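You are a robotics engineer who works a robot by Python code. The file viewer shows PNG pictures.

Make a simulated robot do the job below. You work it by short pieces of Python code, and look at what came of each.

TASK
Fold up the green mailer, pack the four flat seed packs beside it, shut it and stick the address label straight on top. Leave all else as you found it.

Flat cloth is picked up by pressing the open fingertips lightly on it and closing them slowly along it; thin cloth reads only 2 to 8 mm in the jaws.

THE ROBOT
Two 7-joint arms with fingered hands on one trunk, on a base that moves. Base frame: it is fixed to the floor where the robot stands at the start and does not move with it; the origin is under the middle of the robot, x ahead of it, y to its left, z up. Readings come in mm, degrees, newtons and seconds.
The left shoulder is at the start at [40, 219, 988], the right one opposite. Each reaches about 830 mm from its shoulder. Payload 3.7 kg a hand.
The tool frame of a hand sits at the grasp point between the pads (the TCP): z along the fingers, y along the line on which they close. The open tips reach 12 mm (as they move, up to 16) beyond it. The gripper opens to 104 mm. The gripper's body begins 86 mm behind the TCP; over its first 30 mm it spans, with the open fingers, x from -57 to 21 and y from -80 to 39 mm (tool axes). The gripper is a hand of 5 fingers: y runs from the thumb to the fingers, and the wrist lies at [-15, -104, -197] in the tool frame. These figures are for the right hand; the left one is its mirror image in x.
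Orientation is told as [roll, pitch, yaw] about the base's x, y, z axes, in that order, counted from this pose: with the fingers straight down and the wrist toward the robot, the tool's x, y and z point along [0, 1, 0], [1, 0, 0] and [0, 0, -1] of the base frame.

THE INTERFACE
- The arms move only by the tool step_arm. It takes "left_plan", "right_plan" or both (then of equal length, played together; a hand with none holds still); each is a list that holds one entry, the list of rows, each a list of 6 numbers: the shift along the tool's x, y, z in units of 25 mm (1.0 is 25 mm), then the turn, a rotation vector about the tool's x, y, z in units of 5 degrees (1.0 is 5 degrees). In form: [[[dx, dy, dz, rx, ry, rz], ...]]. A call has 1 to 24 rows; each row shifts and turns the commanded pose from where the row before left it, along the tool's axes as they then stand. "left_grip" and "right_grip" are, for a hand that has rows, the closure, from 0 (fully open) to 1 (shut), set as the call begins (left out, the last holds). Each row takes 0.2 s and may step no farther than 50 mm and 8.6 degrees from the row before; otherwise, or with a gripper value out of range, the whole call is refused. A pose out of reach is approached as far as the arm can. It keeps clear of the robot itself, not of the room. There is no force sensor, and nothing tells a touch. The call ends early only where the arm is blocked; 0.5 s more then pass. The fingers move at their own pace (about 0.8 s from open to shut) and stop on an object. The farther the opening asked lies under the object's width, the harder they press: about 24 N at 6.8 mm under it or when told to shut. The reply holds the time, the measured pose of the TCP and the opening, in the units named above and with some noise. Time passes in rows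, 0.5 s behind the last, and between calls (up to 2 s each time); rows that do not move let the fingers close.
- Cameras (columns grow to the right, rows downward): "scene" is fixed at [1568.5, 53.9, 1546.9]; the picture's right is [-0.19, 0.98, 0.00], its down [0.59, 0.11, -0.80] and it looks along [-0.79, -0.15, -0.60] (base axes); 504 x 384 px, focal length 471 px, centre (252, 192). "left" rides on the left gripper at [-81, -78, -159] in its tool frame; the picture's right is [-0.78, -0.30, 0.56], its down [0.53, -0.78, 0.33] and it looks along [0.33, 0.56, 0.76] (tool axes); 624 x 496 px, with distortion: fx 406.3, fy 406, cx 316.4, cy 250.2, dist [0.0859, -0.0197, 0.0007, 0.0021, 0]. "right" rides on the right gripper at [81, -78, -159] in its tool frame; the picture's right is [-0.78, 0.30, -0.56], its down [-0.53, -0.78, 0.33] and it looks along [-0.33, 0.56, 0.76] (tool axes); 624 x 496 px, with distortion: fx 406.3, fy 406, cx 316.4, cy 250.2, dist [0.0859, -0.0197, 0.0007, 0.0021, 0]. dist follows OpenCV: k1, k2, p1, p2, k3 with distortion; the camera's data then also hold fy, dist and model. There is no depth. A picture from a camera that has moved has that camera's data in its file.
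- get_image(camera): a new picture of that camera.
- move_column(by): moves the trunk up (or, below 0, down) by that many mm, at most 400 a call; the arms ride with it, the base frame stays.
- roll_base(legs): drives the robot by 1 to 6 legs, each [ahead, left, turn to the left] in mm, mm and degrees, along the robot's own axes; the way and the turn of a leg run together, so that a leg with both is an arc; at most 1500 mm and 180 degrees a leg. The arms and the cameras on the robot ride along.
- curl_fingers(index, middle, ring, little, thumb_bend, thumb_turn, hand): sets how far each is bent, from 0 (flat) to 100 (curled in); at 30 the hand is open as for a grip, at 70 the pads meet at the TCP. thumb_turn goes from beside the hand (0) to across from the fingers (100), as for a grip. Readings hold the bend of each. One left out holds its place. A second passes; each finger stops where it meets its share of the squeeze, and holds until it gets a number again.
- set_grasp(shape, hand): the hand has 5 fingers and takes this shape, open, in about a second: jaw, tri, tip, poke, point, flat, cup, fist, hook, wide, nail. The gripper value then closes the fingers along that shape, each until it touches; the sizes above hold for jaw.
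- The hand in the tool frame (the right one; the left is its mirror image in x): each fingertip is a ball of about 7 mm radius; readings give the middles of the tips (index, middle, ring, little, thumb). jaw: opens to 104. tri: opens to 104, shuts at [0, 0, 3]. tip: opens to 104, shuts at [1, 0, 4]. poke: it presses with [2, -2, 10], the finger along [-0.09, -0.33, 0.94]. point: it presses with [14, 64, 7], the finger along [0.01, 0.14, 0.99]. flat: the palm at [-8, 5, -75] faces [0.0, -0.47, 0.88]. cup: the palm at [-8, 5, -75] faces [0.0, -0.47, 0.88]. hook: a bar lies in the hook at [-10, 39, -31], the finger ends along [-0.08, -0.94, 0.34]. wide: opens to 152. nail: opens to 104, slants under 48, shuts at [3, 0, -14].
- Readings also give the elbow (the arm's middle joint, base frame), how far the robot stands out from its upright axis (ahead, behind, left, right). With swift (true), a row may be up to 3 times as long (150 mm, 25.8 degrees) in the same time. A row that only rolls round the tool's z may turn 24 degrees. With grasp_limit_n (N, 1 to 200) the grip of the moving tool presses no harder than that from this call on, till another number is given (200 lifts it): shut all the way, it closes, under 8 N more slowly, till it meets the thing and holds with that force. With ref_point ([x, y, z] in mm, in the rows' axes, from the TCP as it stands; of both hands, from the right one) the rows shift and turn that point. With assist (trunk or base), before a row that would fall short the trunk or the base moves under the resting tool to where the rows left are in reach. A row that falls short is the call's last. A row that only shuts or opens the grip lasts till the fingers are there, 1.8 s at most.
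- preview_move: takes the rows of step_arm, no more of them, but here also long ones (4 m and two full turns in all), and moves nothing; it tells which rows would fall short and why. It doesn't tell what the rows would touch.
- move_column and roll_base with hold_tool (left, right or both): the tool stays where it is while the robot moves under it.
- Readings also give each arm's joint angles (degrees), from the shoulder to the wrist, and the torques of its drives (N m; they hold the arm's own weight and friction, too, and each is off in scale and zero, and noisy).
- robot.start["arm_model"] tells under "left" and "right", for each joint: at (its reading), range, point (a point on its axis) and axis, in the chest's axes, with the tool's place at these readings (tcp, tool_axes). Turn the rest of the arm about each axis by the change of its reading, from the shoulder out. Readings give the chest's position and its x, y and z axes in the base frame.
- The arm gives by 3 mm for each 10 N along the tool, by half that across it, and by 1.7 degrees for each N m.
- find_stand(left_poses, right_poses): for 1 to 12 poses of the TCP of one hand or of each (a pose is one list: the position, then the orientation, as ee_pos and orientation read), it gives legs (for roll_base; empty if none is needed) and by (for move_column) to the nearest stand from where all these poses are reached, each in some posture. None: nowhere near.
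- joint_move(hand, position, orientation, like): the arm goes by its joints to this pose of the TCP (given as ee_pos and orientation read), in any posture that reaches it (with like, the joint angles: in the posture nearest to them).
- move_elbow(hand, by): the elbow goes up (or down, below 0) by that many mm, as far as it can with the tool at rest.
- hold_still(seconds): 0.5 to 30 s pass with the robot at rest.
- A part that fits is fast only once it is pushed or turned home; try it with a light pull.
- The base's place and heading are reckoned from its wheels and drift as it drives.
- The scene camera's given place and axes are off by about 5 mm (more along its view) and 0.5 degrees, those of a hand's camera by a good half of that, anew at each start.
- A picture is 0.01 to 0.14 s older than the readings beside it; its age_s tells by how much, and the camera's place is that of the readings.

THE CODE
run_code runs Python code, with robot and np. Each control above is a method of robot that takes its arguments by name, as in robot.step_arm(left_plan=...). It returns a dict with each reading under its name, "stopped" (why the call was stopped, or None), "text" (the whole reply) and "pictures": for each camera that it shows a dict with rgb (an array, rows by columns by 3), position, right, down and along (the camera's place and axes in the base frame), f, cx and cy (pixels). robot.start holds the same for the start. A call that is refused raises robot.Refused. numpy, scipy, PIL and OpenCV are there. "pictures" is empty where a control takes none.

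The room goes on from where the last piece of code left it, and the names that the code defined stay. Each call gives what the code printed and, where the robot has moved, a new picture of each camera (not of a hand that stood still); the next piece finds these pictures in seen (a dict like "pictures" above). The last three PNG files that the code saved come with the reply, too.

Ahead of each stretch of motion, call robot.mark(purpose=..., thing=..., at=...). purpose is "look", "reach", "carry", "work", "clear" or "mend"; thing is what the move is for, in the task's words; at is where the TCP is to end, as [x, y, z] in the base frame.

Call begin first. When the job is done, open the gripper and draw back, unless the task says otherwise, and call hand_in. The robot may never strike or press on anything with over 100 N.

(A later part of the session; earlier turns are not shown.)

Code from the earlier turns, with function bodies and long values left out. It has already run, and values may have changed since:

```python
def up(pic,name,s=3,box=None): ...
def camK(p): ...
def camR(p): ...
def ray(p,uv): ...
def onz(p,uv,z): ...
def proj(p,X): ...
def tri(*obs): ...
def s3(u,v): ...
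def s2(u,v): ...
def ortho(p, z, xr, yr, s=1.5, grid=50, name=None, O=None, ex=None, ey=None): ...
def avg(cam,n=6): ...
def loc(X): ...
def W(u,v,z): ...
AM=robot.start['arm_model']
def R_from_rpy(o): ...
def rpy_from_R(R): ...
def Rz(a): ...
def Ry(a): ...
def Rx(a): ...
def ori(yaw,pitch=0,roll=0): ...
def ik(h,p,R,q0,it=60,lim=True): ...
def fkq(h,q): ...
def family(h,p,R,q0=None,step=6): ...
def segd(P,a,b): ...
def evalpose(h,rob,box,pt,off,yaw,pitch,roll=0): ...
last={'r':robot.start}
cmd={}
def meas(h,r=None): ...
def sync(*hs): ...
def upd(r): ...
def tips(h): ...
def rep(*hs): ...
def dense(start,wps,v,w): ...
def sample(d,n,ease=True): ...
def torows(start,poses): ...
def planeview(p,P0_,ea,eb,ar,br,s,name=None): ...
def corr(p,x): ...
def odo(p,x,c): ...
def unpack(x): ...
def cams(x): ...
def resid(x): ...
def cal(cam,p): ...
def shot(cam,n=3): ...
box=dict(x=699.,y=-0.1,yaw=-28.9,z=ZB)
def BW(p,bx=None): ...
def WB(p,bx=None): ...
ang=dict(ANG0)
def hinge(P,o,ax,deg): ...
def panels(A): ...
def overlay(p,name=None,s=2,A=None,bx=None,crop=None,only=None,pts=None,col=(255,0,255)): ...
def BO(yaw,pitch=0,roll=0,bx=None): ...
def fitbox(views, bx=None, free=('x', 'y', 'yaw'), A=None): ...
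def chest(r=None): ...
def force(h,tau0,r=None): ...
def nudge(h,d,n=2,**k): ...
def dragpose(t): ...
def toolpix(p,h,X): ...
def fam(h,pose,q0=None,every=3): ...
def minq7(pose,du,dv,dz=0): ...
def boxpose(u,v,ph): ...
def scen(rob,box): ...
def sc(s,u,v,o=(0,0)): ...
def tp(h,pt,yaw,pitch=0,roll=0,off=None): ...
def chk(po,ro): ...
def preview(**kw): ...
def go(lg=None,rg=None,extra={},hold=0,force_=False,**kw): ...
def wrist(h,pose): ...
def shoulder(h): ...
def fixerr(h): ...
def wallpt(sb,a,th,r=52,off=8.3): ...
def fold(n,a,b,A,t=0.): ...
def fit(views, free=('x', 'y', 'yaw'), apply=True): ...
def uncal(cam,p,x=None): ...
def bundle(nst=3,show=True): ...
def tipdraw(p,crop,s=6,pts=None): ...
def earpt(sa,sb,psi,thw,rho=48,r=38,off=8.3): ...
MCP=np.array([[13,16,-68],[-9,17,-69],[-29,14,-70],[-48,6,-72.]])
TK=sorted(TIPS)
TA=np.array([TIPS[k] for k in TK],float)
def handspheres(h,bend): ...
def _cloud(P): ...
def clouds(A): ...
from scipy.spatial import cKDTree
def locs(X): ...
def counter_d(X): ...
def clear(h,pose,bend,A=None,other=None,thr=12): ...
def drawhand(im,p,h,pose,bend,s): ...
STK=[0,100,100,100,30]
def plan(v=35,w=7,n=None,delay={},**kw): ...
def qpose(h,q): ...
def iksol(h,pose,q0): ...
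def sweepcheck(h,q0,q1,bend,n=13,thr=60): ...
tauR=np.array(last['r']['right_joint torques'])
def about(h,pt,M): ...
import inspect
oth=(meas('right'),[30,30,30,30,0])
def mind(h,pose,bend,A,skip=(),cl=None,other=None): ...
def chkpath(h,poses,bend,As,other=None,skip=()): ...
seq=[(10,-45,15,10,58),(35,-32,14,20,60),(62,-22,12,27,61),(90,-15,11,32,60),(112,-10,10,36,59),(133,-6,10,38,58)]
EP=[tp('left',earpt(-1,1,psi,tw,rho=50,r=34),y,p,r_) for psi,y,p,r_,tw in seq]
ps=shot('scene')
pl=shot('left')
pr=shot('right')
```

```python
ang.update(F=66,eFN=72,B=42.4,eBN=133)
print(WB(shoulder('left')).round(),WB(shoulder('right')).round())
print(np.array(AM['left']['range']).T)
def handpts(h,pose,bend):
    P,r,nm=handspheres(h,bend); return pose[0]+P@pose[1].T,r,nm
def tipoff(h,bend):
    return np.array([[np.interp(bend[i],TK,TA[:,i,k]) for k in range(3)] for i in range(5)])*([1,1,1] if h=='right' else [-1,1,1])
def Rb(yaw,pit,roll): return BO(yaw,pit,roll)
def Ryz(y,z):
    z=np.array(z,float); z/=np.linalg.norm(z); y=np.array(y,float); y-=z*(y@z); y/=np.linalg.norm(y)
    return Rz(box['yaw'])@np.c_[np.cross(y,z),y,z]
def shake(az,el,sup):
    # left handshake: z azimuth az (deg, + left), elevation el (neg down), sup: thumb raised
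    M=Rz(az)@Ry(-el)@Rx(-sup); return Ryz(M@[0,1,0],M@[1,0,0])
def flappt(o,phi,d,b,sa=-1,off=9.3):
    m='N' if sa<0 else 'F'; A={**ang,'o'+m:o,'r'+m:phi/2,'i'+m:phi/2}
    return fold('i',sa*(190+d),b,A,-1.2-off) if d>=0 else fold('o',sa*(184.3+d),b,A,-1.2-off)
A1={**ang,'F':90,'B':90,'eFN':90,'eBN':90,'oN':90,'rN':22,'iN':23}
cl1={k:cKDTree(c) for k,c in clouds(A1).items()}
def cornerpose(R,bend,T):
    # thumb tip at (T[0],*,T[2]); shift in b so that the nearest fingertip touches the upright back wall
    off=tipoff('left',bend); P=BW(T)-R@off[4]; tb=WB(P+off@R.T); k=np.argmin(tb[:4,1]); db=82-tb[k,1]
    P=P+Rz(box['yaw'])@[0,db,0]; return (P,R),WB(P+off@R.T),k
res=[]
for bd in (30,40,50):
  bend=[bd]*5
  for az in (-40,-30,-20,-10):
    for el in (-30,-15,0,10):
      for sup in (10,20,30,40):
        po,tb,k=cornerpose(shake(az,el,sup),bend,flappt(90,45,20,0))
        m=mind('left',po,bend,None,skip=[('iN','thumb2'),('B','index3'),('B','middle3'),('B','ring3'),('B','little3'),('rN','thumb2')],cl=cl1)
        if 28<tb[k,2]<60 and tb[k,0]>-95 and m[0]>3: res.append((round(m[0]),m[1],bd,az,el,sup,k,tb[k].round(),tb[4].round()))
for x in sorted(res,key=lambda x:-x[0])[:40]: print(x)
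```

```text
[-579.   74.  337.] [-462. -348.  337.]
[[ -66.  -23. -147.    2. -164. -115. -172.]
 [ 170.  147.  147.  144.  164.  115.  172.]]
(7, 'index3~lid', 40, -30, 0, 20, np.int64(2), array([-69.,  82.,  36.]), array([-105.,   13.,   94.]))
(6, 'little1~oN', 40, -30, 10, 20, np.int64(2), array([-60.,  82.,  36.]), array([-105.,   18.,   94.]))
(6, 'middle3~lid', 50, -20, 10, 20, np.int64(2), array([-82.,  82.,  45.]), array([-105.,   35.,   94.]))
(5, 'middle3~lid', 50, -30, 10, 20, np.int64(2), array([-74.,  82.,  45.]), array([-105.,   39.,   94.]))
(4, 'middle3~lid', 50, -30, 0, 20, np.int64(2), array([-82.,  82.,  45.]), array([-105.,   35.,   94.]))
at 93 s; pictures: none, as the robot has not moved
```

```python
for F in (60,63,66,69): print(F,clear('right',meas('right'),[30,30,30,30,26],{**ang,'F':F},thr=5))
bendL=[40]*5; offL=tipoff('left',bendL)
def Lth(T,az,el,sup,bend=None):
    R=shake(az,el,sup); return (BW(T)-R@tipoff('left',bend or bendL)[4],R)
q0=np.array(last['r']['left_joint angles'])
for T,az,el,sup in [((-245,100,20),-30,-15,20),((-207,52,-14),-30,-5,20),((-172,52,62),-30,-5,20),((-105,13,94),-30,0,20),((-124.5,25,50),-30,0,0)]:
    po=Lth(T,az,el,sup); print(T,WB(wrist('left',po)).round(),round(np.linalg.norm(wrist('left',po)-shoulder('left')))); 
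    fam('left',po,every=4)
```

```text
60 ['middle3~base 1', 'thumb1~F 2', 'middle3~counter 3']
63 ['middle3~base 1', 'thumb1~F 4', 'middle3~counter 3']
66 ['middle3~base 1', 'middle3~counter 3']
69 ['middle3~base 1', 'middle3~counter 3']
(-245, 100, 20) [-441.  145.   77.] 302
[-19.  51. -31. 128. -34. -42. 171.] [-743.  489.  998.]
[-25.  41. -20. 128. -27. -36. 156.] [-778.  454.  973.]
[-28.  32. -12. 128. -17. -32. 138.] [-804.  414.  953.]
[-30.  23.  -6. 128.  -5. -30. 120.] [-822.  373.  938.]
[-31.  14.  -1. 128.   7. -31. 102.] [-832.  330.  927.]
[-30.   5.   4. 128.  19. -33.  84.] [-836.  282.  919.]
[-29.  -5.  10. 128.  29. -37.  66.] [-830.  228.  915.]
[-26. -16.  17. 128.  36. -44.  50.] [-812.  167.  918.]
(-207, 52, -14) [-410.  101.    9.] 370
[-19.  26. -25. 113. -50. -24. 171.] [-772.  380.  922.]
[-23.  18. -18. 113. -39. -18. 154.] [-792.  343.  914.]
[-24.  13. -14. 113. -26. -15. 136.] [-802.  316.  910.]
[-25.   9. -10. 113. -11. -13. 118.] [-808.  295.  908.]
[-26.   5.  -7. 113.   4. -13. 100.] [-812.  275.  908.]
[-26.   1.  -4. 113.  19. -14.  82.] [-815.  254.  908.]
[-26.  -4.  -1. 113.  34. -16.  64.] [-816.  229.  909.]
[-26. -11.   4. 113.  46. -21.  46.] [-813.  193.  912.]
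[-24. -21.  12. 113.  55. -30.  30.] [-800.  142.  922.]
(-172, 52, 62) [-375.  101.   85.] 326
[ -2.  39. -39. 123. -35. -44. 170.] [-687.  439.  946.]
[-10.  30. -28. 123. -29. -38. 155.] [-722.  399.  922.]
[-14.  20. -20. 123. -20. -33. 137.] [-749.  354.  906.]
[-17.  11. -13. 123.  -9. -31. 119.] [-766.  309.  898.]
[-19.   3.  -8. 123.   2. -30. 101.] [-776.  264.  895.]
[-19.  -6.  -2. 123.  14. -32.  83.] [-780.  217.  897.]
[-19. -16.   4. 123.  24. -35.  65.] [-776.  166.  906.]
(-105, 13, 94) [-309.   62.  100.] 360
[ 13.  30. -48. 115. -34. -49. 172.] [-616.  397.  931.]
[  5.  22. -36. 116. -31. -42. 157.] [-653.  356.  905.]
[ -1.  12. -26. 116. -24. -36. 140.] [-683.  308.  889.]
[ -5.   3. -19. 116. -16. -33. 122.] [-704.  260.  884.]
[ -8.  -6. -12. 116.  -5. -31. 104.] [-717.  213.  887.]
[ -9. -15.  -6. 116.   5. -31.  85.] [-723.  168.  896.]
(-124.5, 25, 50) [-327.   76.   35.] 393
[ -4.  20. -31. 108. -68. -26. 172.] [-696.  346.  899.]
[ -9.  10. -21. 108. -62. -16. 158.] [-722.  297.  888.]
[-11.   4. -15. 108. -50. -10. 140.] [-734.  266.  886.]
[-12.   0. -13. 108. -35.  -7. 122.] [-738.  249.  887.]
[-12.  -2. -11. 108. -19.  -6. 105.] [-740.  238.  887.]
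[-12.  -3. -10. 108.  -2.  -6.  87.] [-742.  229.  888.]
[-13.  -5.  -8. 108.  14.  -6.  70.] [-743.  220.  889.]
[-13.  -7.  -7. 108.  30.  -7.  52.] [-744.  210.  890.]
[-13. -10.  -4. 108.  45.  -9.  34.] [-745.  195.  893.]
[-13. -15.  -0. 108.  59. -13.  17.] [-745.  169.  898.]
at 93 s; pictures: none, as the robot has not moved
```

```python
def st(F=90,B=90,o=90,phi=0,e=90,m='N'): return {**ang,'F':F,'B':B,'eF'+m:e,'eB'+m:e,'o'+m:o,'r'+m:phi/2,'i'+m:phi/2}
def wallgap(h,pose,bend,part='thumb'):
    # least distance of a hand part to the outer face of the upright front wall
    X,r,nm=handpts(h,pose,bend); Xb=WB(X); m=np.char.startswith(nm,part); Xb=Xb[m]; r=r[m]; r=np.where(r<8.01,7.2,r)
    db=-74.8-Xb[:,1]; dh=np.maximum(Xb[:,2]-66.8,0); d=np.where(db>0,np.hypot(db,dh),np.where(dh>0,dh,db))-r; i=d.argmin(); return d[i],Xb[i]
def Rpose(a,h_,yaw,pit,roll,bend,gap=0,k=0):
    off=tipoff('right',bend); R=BO(yaw,pit,roll); b=-120.
    for it in range(400):
        P=BW((a,b,h_))-R@off[k]; g,w=wallgap('right',(P,R),bend)
        if g<=gap+.05: break
        b+=max(.1,.5*(g-gap))
    return (P,R)
bendR=[40]*5
LE1=Lth(flappt(90,55,20,13),-30,0,20); LE2=Lth((-124.5,25,50),-30,0,0)
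RS=[(-24,8.2,80,8,0,55),(-28,50,80,-12,0,55),(-33,100,80,-34,0,55),(-55,128,80,-48,0,55),(-80,108,82,-36,0,55),(-70,81,84,-20,-3,90),(-69.5,57,86,-8,-8,120),(-81,38,88,-2,-12,150),(-101,26,88,0,-14,180)]
for a,h_,y,p,ro,ph in RS:
    po=Rpose(a,h_,y,p,ro,bendR); tb=WB(po[0]+tipoff('right',bendR)@po[1].T)
    sol=iksol('right',po,np.array(last['r']['right_joint angles']))
    print('idx',tb[0].round(),'th',tb[4].round(),'touch',wallgap('right',po,bendR)[1].round(),'wr',loc(wrist('right',po)).round(),round(np.linalg.norm(wrist('right',po)-shoulder('right'))),clear('right',po,bendR,st(phi=ph),(LE1 if ph<60 else LE2,bendL),thr=8))
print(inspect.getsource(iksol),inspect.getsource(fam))
```

```text
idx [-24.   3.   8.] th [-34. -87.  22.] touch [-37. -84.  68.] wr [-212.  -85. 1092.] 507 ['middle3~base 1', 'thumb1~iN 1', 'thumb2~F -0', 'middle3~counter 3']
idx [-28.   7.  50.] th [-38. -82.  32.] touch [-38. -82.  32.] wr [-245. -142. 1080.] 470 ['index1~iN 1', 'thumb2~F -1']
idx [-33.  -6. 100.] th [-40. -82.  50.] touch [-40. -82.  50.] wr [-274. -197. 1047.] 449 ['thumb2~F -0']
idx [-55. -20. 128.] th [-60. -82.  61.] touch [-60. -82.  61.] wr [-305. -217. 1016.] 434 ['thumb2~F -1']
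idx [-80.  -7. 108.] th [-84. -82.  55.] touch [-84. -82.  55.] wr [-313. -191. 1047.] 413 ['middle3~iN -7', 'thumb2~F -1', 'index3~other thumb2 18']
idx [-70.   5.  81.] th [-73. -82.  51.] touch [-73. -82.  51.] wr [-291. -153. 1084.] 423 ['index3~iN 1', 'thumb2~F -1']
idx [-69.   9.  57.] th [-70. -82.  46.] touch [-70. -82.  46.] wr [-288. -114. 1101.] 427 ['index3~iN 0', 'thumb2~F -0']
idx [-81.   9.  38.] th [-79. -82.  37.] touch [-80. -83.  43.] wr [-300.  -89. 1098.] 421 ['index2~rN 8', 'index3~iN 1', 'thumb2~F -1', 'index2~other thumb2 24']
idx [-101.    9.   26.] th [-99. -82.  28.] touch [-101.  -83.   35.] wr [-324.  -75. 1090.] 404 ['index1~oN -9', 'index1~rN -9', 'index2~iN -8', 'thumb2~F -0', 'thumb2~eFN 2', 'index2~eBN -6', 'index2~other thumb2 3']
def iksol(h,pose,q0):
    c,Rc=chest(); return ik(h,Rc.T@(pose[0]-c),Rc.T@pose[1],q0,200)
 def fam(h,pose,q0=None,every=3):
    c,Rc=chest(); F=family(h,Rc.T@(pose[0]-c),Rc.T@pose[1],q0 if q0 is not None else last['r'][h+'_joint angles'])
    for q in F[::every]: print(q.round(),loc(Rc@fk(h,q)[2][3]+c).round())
at 93 s; pictures: none, as the robot has not moved
```

```python
def track(h,wps,bend,A,other=None,n=14,thr=10,start=None):
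    d=dense(start or cmd[h],wps,35,7); 
    for i,po in enumerate(sample(d,n)):
        b=bend(i/(n-1)) if callable(bend) else bend; A_=A(i/(n-1)) if callable(A) else A
        print(WB(po[0]).round(),clear(h,po,b,A_,other,thr=thr))
A0={**ang,'B':52,'eBN':72}
W1=[tp('left',earpt(-1,1,100,52,rho=50,r=34),-12,10,34),tp('left',(-150,66,68),-18,8,25),tp('left',(-205,85,80),-20,-5,0)]
track('left',W1,STK,A0,n=8)
W2=[Lth((-262,112,45),-25,-22,-15),Lth((-250,104,-8),-30,-10,12),Lth((-222,70,-22),-30,-4,20),Lth((-207,52,-20),-30,-2,20)]
print()
track('left',W2,lambda t:list(np.array(STK)*(1-min(1,t*3))+40*min(1,t*3)),A0,start=W1[-1],thr=20)
preview(left=W1+W2)
```

```text
[-190.   92.   57.] ['index2~eBN -1']
[-213.  102.   61.] ['index3~eBN -6']
[-235.  114.   64.] []
[-250.  120.   64.] []
[-265.  125.   62.] []
[-277.  128.   58.] []
[-286.  128.   52.] []
[-289.  127.   48.] []

[-286.  130.   49.] []
[-279.  136.   52.] []
[-273.  141.   54.] []
[-267.  145.   55.] []
[-261.  148.   56.] []
[-256.  150.   57.] []
[-251.  152.   57.] []
[-247.  153.   58.] []
[-243.  153.   58.] []
[-240.  152.   49.] []
[-237.  151.   18.] []
[-233.  147.  -15.] []
[-206.  112.  -38.] ['thumb2~iN 10']
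[-189.   92.  -36.] ['thumb2~rN 16', 'thumb1~iN -0']
rows 27 ['left hand would fall short: row 5 (row 5: joint 4 at its end (1 is at the shoulder); short by 10.0 mm and 3.0 degrees; another posture of the arm reaches the last pose; with assist the robot looks for a place from which the rows are in reach)']
at 93 s; pictures: scene
```

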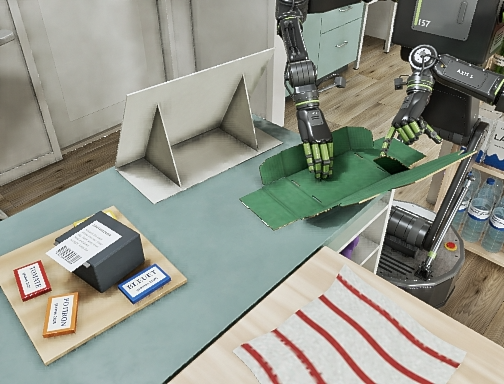

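```python
W1=[tp('left',earpt(-1,1,100,52,rho=50,r=34),-10,9,36),tp('left',(-146,64,66),-12,-2,36)]
W2=[Lth((-228,40,58),-15,-38,-30),Lth((-245,84,30),-26,-20,0),Lth((-243,96,-6),-30,-10,14),Lth((-224,72,-24),-30,-2,20),Lth((-207,52,-22),-30,2,20)]
track('left',W2,lambda t:list(np.array(STK)*(1-min(1,t*4))+40*min(1,t*4)),A0,start=W1[-1],thr=20,n=16)
print([round(np.linalg.norm(wrist('left',p)-shoulder('left'))) for p in W1+W2])
preview(left=W1+W2)
R0=Rpose(-24,8.2,80,6,0,bendR,gap=20); print(WB(R0[0]+tipoff('right',bendR)@R0[1].T).round(), clear('right',R0,bendR,A0))
```

```text
[-230.  101.   54.] ['index3~eBN 2']
[-223.   93.   62.] ['index3~eBN 12']
[-217.   87.   68.] []
[-213.   83.   72.] []
[-210.   80.   75.] []
[-208.   78.   77.] []
[-207.   77.   78.] []
[-207.   76.   79.] []
[-207.   76.   79.] []
[-209.   81.   76.] []
[-219.  101.   61.] []
[-227.  122.   40.] []
[-227.  133.   16.] ['thumb2~iN 20']
[-226.  138.  -16.] ['thumb2~iN 19']
[-205.  111.  -40.] ['thumb2~iN 13']
[-188.   92.  -38.] ['thumb2~rN 18', 'thumb1~iN 5']
[306, 252, 250, 289, 344, 383, 399]
rows 26 ['every row is in reach']
[[ -24.  -18.    8.]
 [  -7.  -21.    8.]
 [  10.  -22.   12.]
 [  24.  -24.   29.]
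 [ -34. -109.   19.]] ['middle3~base 1', 'thumb2~F -4', 'middle3~counter 3']
at 93 s; pictures: scene
```

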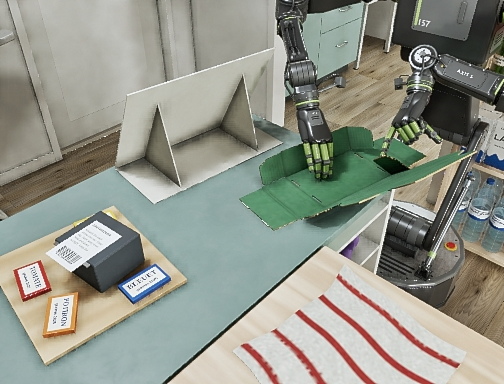

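```python
OFFR0=np.array([[6,58.6,3.],[-10.6,59.6,3.9]])
def Rfloor(a,b,dh,yaw,pit,roll=0,off=OFFR0[1]):
    R=BO(yaw,pit,roll); return (BW((a,b,7.5+dh))-R@off,R)
RW=[(cmd['right'][0]+[0,0,14],cmd['right'][1]),Rfloor(4,8,7,80,1),Rfloor(0,12,2,80,1),Rfloor(0,12,-7,80,1)]
for F in (66,70,74): print(F,clear('right',Rfloor(0,12,0,80,1),[30]*5,{**A0,'F':F},thr=5))
robot.mark(purpose='clear',thing='near back ear of the green mailer',at=[float(x) for x in W1[-1][0]])
go(left=W1,v=25)
robot.mark(purpose='reach',thing='near side flap of the green mailer',at=[float(x) for x in W2[-1][0]])
go(left=W2,right=RW,lg=0.49,v=32)
rep('left','right'); print(force('right',tauR)); print(np.array(last['r']['left_fingertips']),WB(tips('left')).round(),WB(tips('right')).round())
ps=shot('scene'); pl=shot('left'); pr=shot('right')
ang.update(B=52,eBN=72,F=70)
overlay(ps,'a.png',s=5,crop=(220,40,490,280)); overlay(pl,'b.png',s=2); overlay(pr,'c.png',s=2);
```

```text
66 ['middle3~base 0', 'thumb1~F -11', 'middle3~counter 3']
70 ['middle3~base 0', 'thumb1~F -10', 'middle3~counter 3']
74 ['middle3~base 0', 'thumb1~F -7', 'middle3~counter 3']
left P [498.2 292.7 827.1] err [-1.9  1.7  1.8] [-0.3  0.2 -0.3] gap 78.8 bend [40.0, 40.0, 41.0, 41.0, 40.0, 98.0] 
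   q [-24.6, 8.0, -10.2, 106.5, -53.1, -1.9, 164.2] elbow [132.6, 644.9, 905.5]
right P [521.8  76.6 875.8] err [-1.9  0.2  7.1] [ 0.2 -0.7 -0.3] gap 94.8 bend [30.0, 31.0, 30.0, 30.0, 38.0, 97.0] 
   q [81.9, 28.5, -101.3, 79.1, 97.3, -38.3, -19.2] elbow [181.0, -85.0, 1153.1]
t 99.7 chest [68.2, 381.8, 1201.1] base [66.8, 381.4, -29.1]
[ 1.1 -0.5  8.3]
[[ -5.5  46.    4. ]
 [ 10.4  45.5   4.2]
 [ 27.4  46.3  -0.5]
 [ 42.   46.9 -13.9]
 [ -1.1 -46.3   2.3]] [[-164.  128.  -47.]
 [-167.  123.  -62.]
 [-173.  120.  -78.]
 [-186.  123.  -92.]
 [-211.   53.  -19.]] [[ -18.   13.    9.]
 [  -2.   11.    9.]
 [  16.    7.   12.]
 [  31.    2.   31.]
 [ -33. -103.   12.]]
at 101 s; pictures: scene, right, left, a.png, b.png, c.png
```

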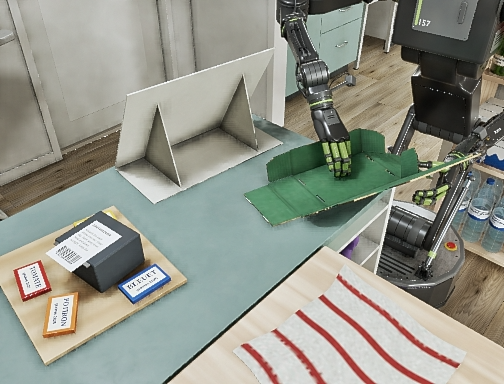

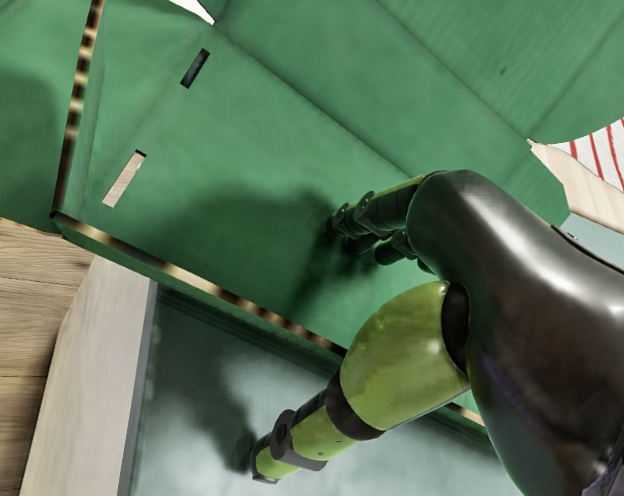

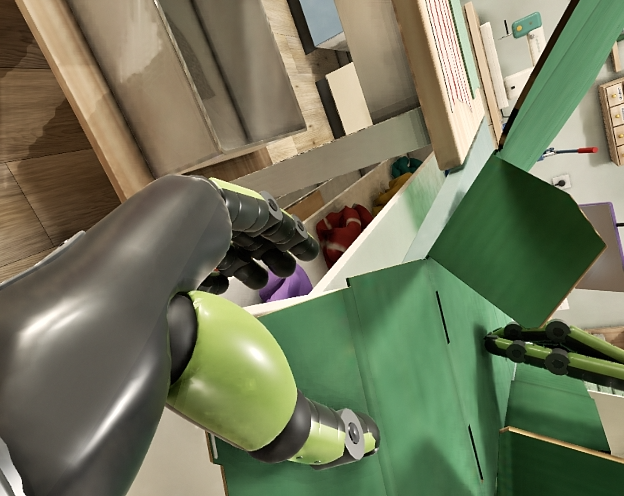

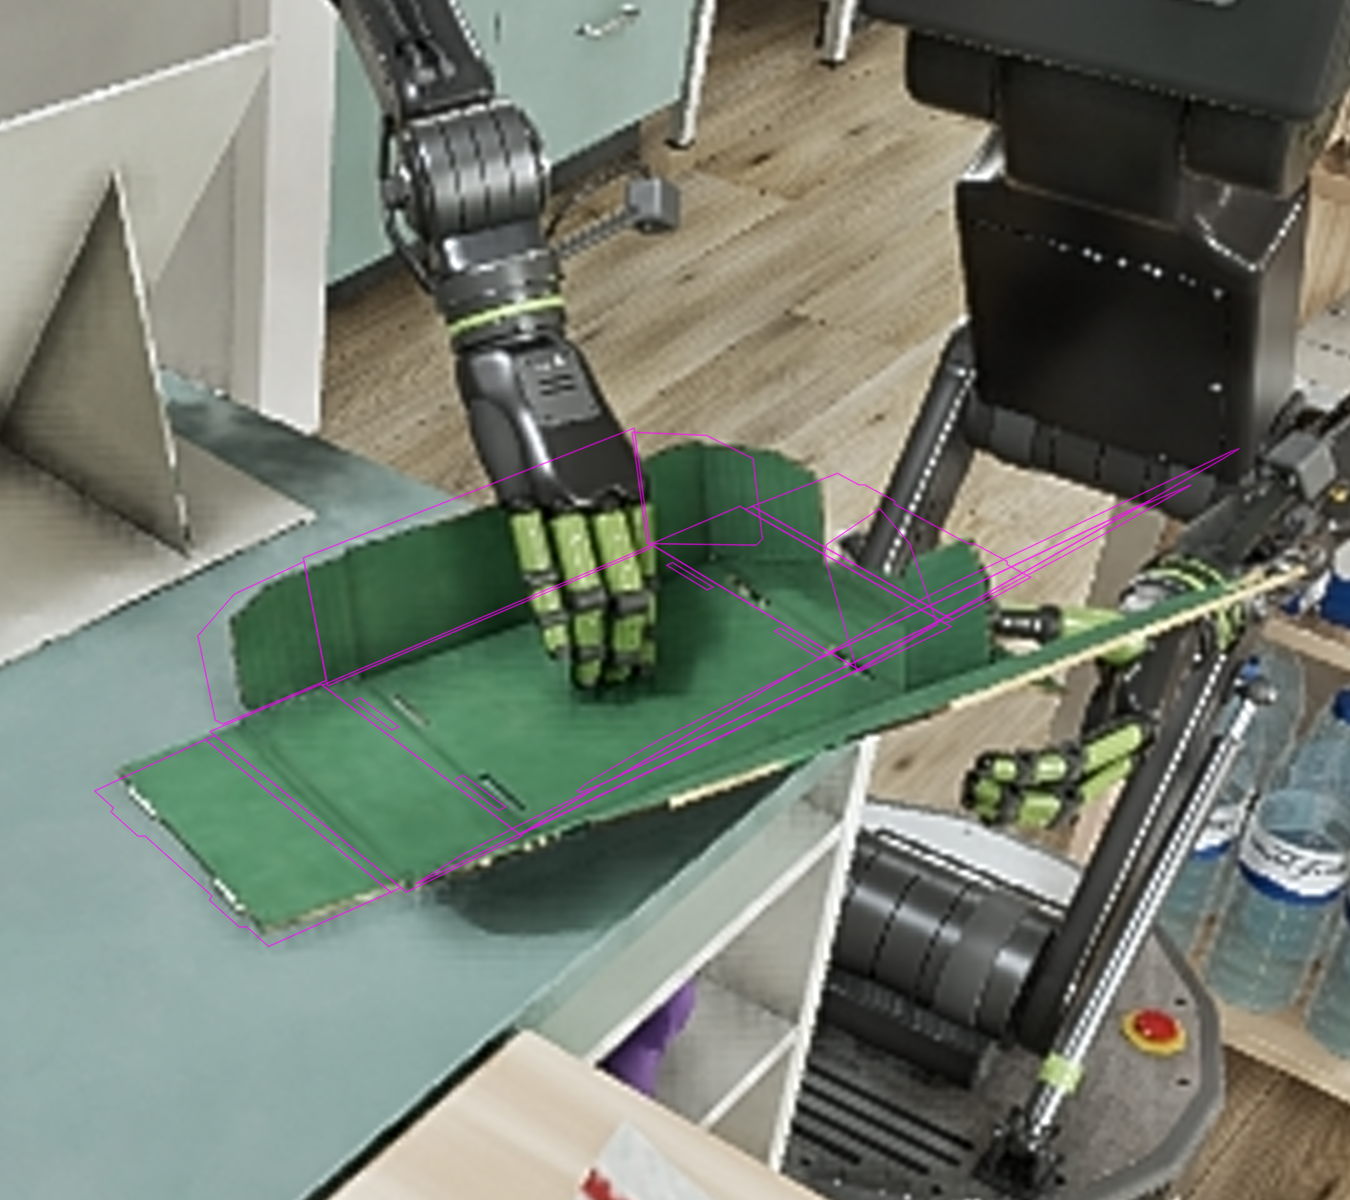

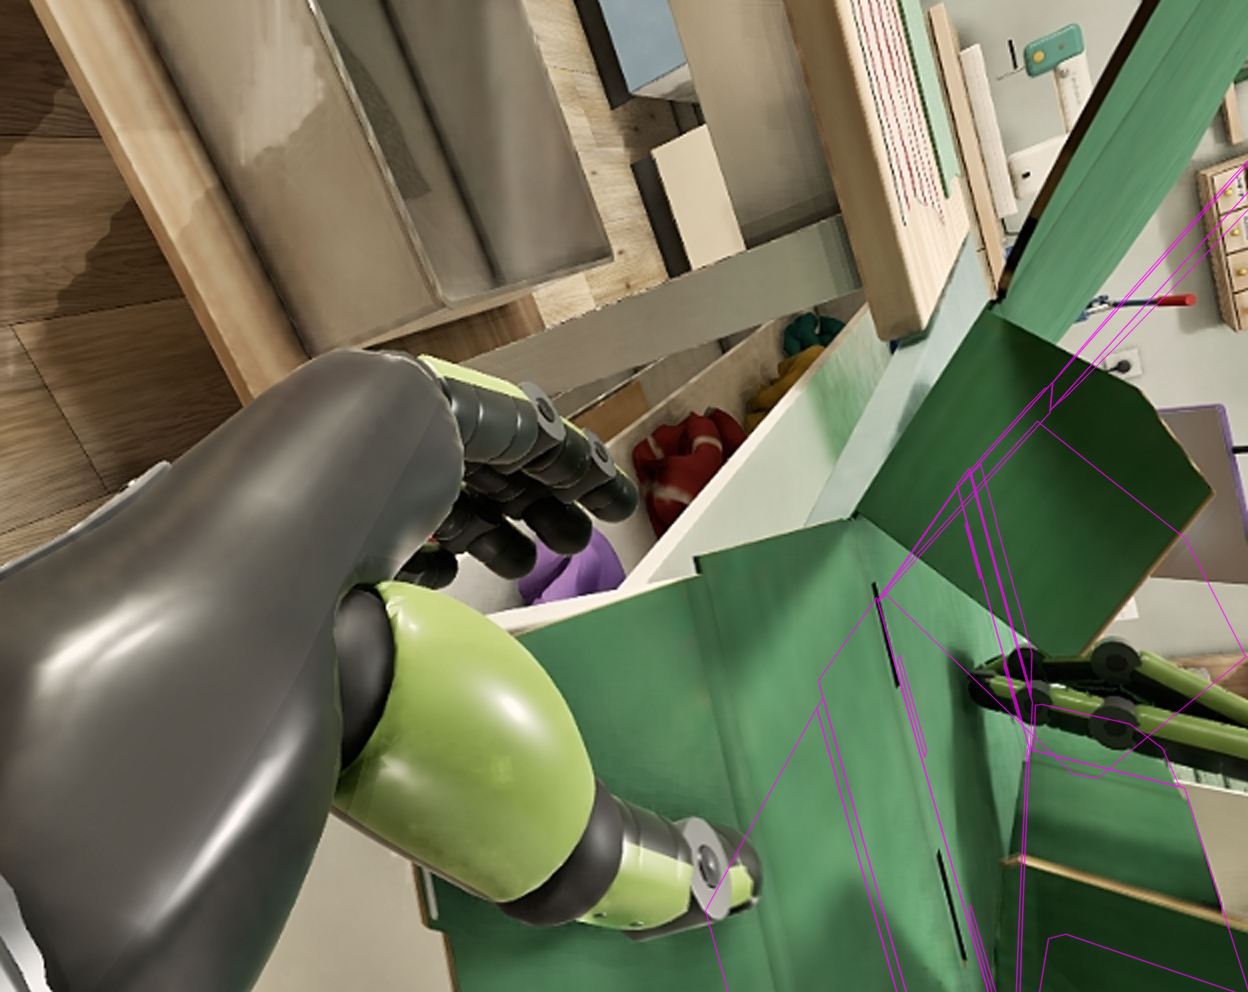

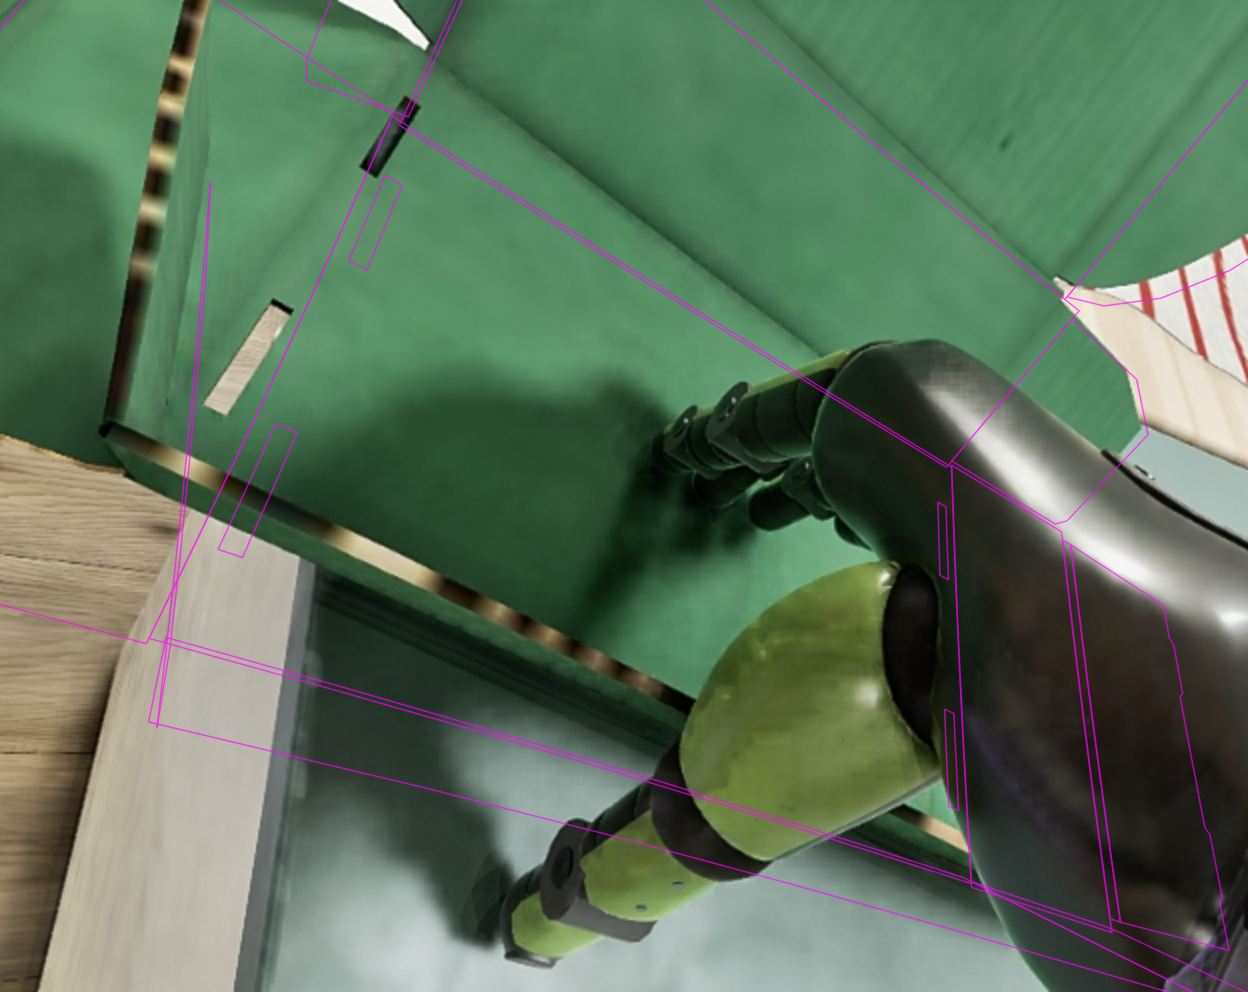

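```python
S5=lambda u,v: sc(5,u,v,(220,40))
fit([(pr,[('base',-108.7,54,s2(412,102)),('base',-108.7,24,s2(368,172)),('base',-108.7,-24,s2(283,304)),('base',-108.7,-54,s2(215,410)),('B',104.3,143,s2(1055,278)),('e',156,137,s2(1130,378)),('e',180.8,124,s2(1140,425)),('F',-112.6,-141.5,s2(106,430))]),
     (pl,[('base',-108.7,54,s2(875,584)),('base',-108.7,24,s2(897,686)),('base',-108.7,-24,s2(939,851)),('base',-108.7,-54,s2(965,959)),('o',-184.3,74.5,s2(697,558)),('e',-180.8,124,s2(1213,492)),('e',-156,137,s2(1147,397)),('e',-180.8,80,s2(1083,655)),('e',-180.8,-80,s2(1020,857)),('i',-256.8,26,s2(443,932))]),
     (ps,[('i',256.8,-67.8,S5(118,773)),('i',256.8,67.8,S5(264,932))])],free=('x','y','yaw','B','eBN','F','eFN','oN','iN'))
overlay(ps,'a.png',s=5,crop=(220,40,490,280)); overlay(pl,'b.png',s=2); overlay(pr,'c.png',s=2);
print(WB(tips('left')).round(),WB(tips('right')).round()); print(WB(W(np.array(-250.),140.,860.)), WB(W(-258.,0,860.)),WB(W(-263.,-100,860.)),WB(W(0,126,860.)))
```

```text
res [ -2.8   1.4  -2.4   1.5  -2.2   2.9  -1.6   1.8  -3.1   1.2  -4.6  -5.1  -2.9   1.   -0.4   0.8  -1.1  -3.4   0.6  -4.3   1.   -4.1   2.2  -4.3  -1.2  -1.1
   1.    5.2  -1.8  -0.1  -0.5   0.2  -2.8  -0.1   2.1 -11.6  -0.4   0.4   0.7   1. ]
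{'x': 575.0, 'y': 112.1, 'yaw': -49.6, 'B': 46.4, 'eBN': 72.8, 'F': 73.5, 'eFN': 68.4, 'oN': -16.8, 'iN': -11.1} local [-161.4   40.4] -20.8
[[-164.   97.  -47.]
 [-166.   92.  -62.]
 [-172.   89.  -78.]
 [-185.   90.  -92.]
 [-204.   19.  -19.]] [[  -8.   -5.    9.]
 [   8.   -6.    9.]
 [  26.   -7.   12.]
 [  41.  -11.   31.]
 [ -13. -121.   12.]]
[-118.2   61.7   -3.3] [-76.  -72.   -3.3] [ -45.2 -167.3   -3.3] [120.5 137.3  -3.3]
at 101 s; pictures: a.png, b.png, c.png
```

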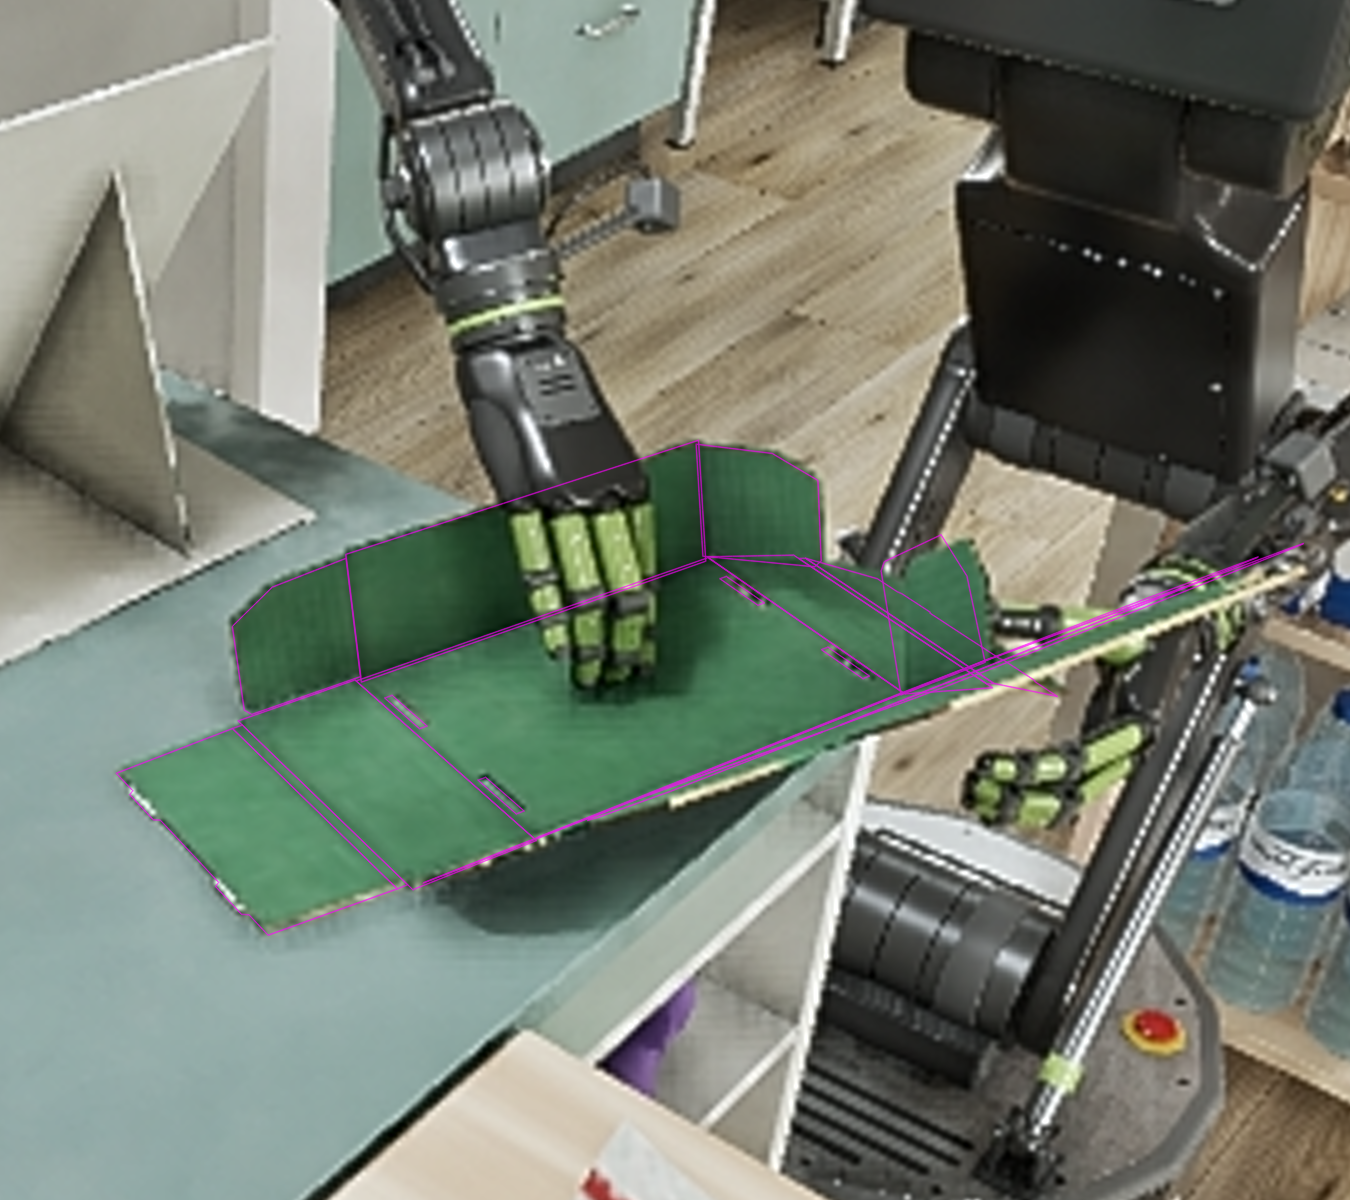

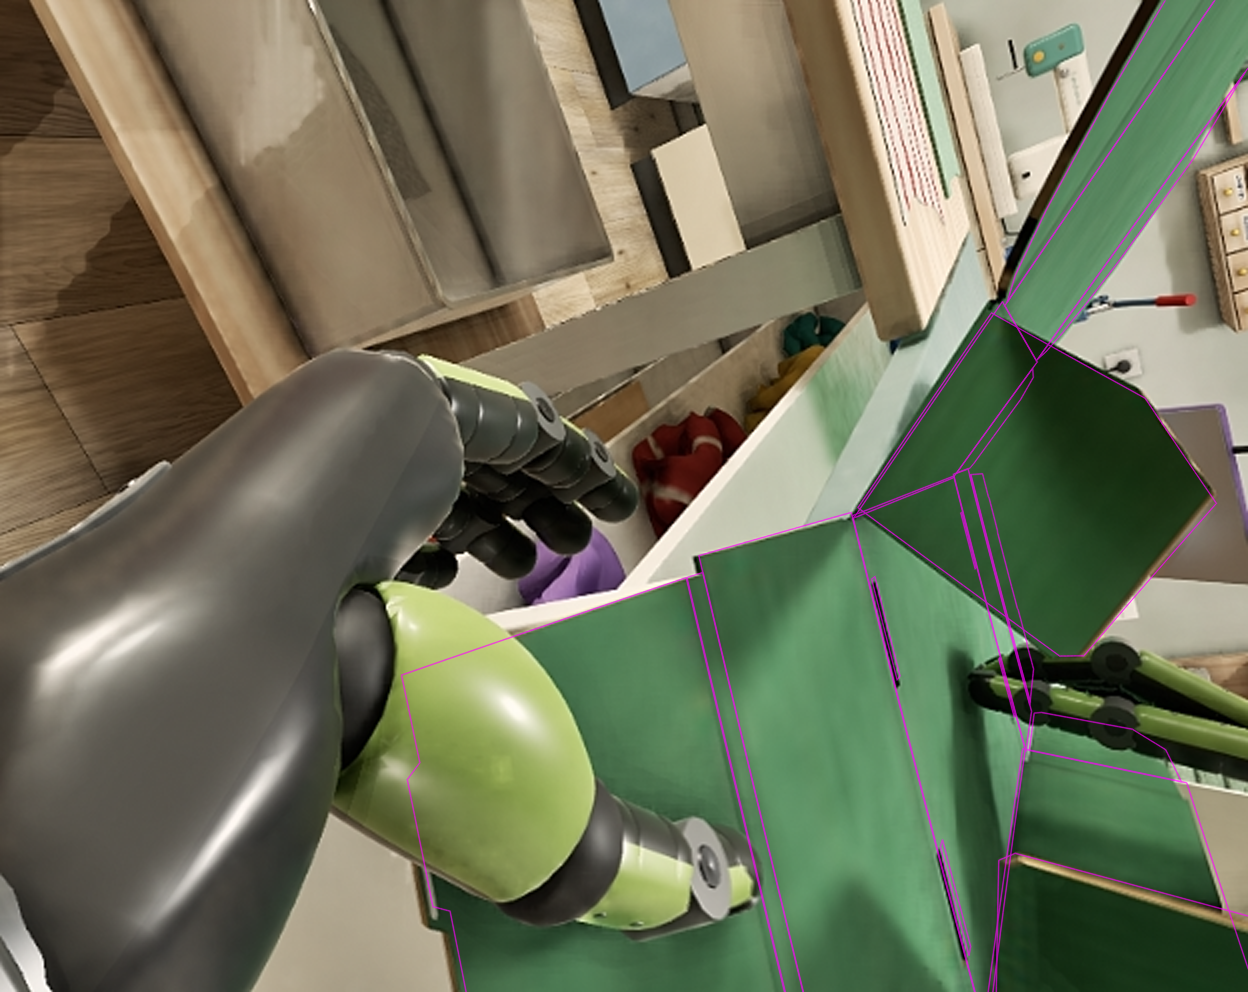

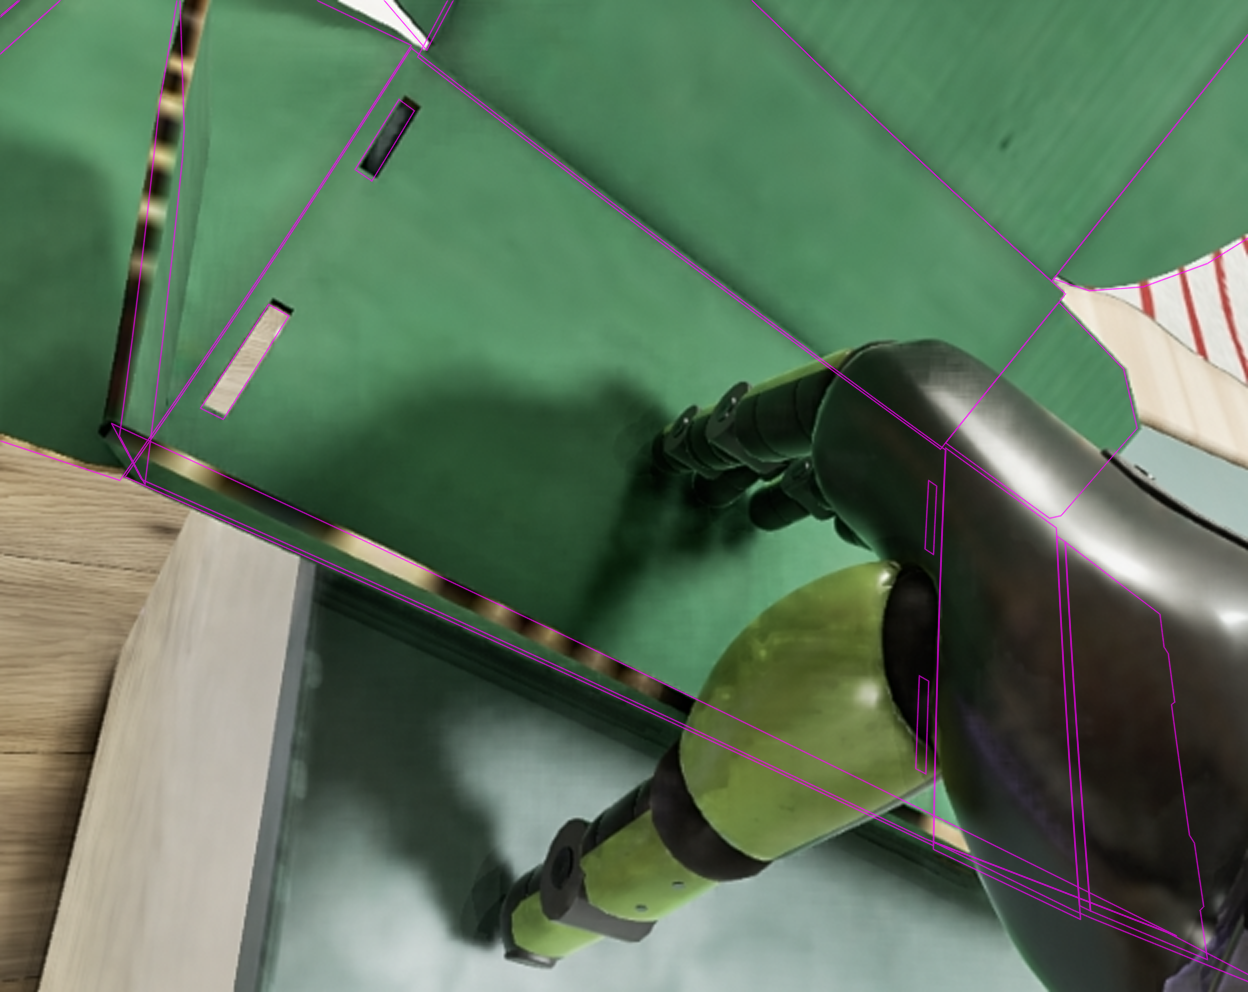

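```python
ang['B']=44.5
print(clear('right',meas('right'),[30]*5,ang,thr=6))
def outside(h,pose,bend,th):
    # least signed distance of the hand to the outer face of back wall/lid/dust flap, over parts that lie within their outline
    X,r,nm=handpts(h,pose,bend); Xb=WB(X); t=np.radians(th); db=Xb[:,1]-73.5; dh=Xb[:,2]+1.2
    s=db*np.sin(t)-dh*np.cos(t)-1.3; rr=db*np.cos(t)+dh*np.sin(t)
    lim=np.interp(rr,[68,70.5,75.5,88.5,108.5,132.5,186,207,276],[112.6,104,120,138,154,165,165,104,101])
    m=(np.abs(Xb[:,0])<lim+r*.7)&(rr>0)&(rr<280)&~np.char.startswith(nm,'thumb')
    if not m.any(): return (99,'')
    d=(s-r)[m]; i=d.argmin(); return round(d[i],1),nm[m][i],Xb[m][i].round()
def thneed(h,pose,bend):
    for th in np.arange(30,110,.5):
        o=outside(h,pose,bend,th)
        if o[0]>=0: return th,o[1:]
KS=[(15,7,58,-30,0,28),(40,20,58,-30,0,40),(55,27,58,-30,0,46),(64,31,56,-30,0,46),(70,35,44,-30,0,38),(76,38,28,-30,0,28),(82,42,15,-30,0,20),(90,55,13,-30,0,20)]
KP=[Lth(flappt(o,ph,20,b),az,el,su) for o,ph,b,az,el,su in KS]
for k,po in zip(KS,KP):
    th,o=thneed('left',po,bendL); A={**ang,'oN':k[0],'rN':k[1]/2,'iN':k[1]/2,'B':max(th,44),'eBN':72 if k[0]<65 else 85}
    print(k[:2],th,o,clear('left',po,bendL,A,thr=8))
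```

```text
['middle3~base 2', 'middle3~counter 4']
(15, 7) 30.0 ('',) ['thumb2~iN 0']
(40, 20) 30.0 ('',) ['thumb2~iN 0']
(55, 27) 30.0 ('',) ['thumb2~iN 0']
(64, 31) 30.0 ('',) ['thumb2~iN 0', 'index3~B 3', 'index3~eBN 3']
(70, 35) 58.5 (np.str_('middle3'), array([-109.,  100.,   26.])) ['thumb2~iN -0', 'middle3~B 0', 'middle3~eBN 1']
(76, 38) 75.5 (np.str_('ring3'), array([-99.,  89.,  25.])) ['little3~oN 8', 'thumb2~iN 0', 'middle3~B 0', 'little3~eBN 6', 'index3~lid 5']
(82, 42) 87.5 (np.str_('ring3'), array([-83.,  84.,  37.])) ['thumb2~iN -0', 'ring3~B 0', 'little3~eBN 8', 'index3~lid 6']
(90, 55) 90.5 (np.str_('ring3'), array([-65.,  82.,  34.])) ['thumb2~iN 0', 'ring3~B 0', 'index3~lid 8']
at 101 s; pictures: none, as the robot has not moved
```

```python
print(clear('right',meas('right'),[30]*5,ang,thr=20))
sync('left')
Af={**ang,'oN':-8,'iN':-4}
M=[Lth((-212,60,-19),-27,0,20),Lth((-218,88,-22),-28,0,20),Lth((-216,90,-45),-30,0,20),Lth((-210,72,-56),-30,0,20),Lth((-207,58,-48),-30,0,22)]
track('left',M,bendL,Af,thr=20,n=10)
preview(left=M+KP[:4])
```

```text
['middle3~base 2', 'thumb1~F 11', 'middle3~counter 4']
[-189.   66.  -36.] ['thumb2~oN 13', 'thumb2~rN 8', 'thumb2~iN -8']
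[-192.   80.  -35.] ['thumb2~oN 16', 'thumb2~rN 10', 'thumb2~iN -8']
[-195.   95.  -35.] ['thumb2~oN 19', 'thumb2~rN 13', 'thumb2~iN -8']
[-198.  111.  -35.] ['thumb2~rN 17', 'thumb2~iN -7']
[-201.  126.  -37.] ['thumb2~iN 7']
[-199.  130.  -46.] ['thumb2~iN 14']
[-197.  130.  -62.] []
[-193.  118.  -71.] []
[-190.  104.  -70.] ['thumb1~iN 16']
[-189.   97.  -65.] ['thumb1~iN 8']
rows 10 ['every row is in reach']
at 101 s; pictures: scene
```

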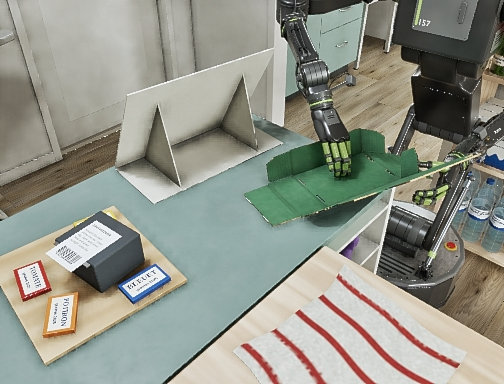

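```python
robot.mark(purpose='mend',thing='near side flap of the green mailer',at=[float(x) for x in M[-1][0]])
go(left=M,v=24)
rep('left'); print(force('right',tauR))
ps=shot('scene'); pl=shot('left'); pr=shot('right')
ang.update(oN=-5,iN=-3)
overlay(ps,'a.png',s=5,crop=(220,40,490,280)); overlay(pl,'b.png',s=2); overlay(pr,'c.png',s=2);
```

```text
left P [528.6 318.  796.7] err [ 2.  -1.1 -1.2] [-0.1 -0.1  0. ] gap 78.4 bend [40.0, 40.0, 41.0, 41.0, 40.0, 99.0] 
   q [-19.8, 19.3, -11.5, 99.5, -27.2, 1.5, 148.9] elbow [185.1, 682.5, 912.9]
t 103.3 chest [68.3, 381.1, 1200.5] base [66.9, 381.3, -29.1]
[0.7 0.  7.1]
at 103 s; pictures: scene, left, a.png, b.png, c.png
```

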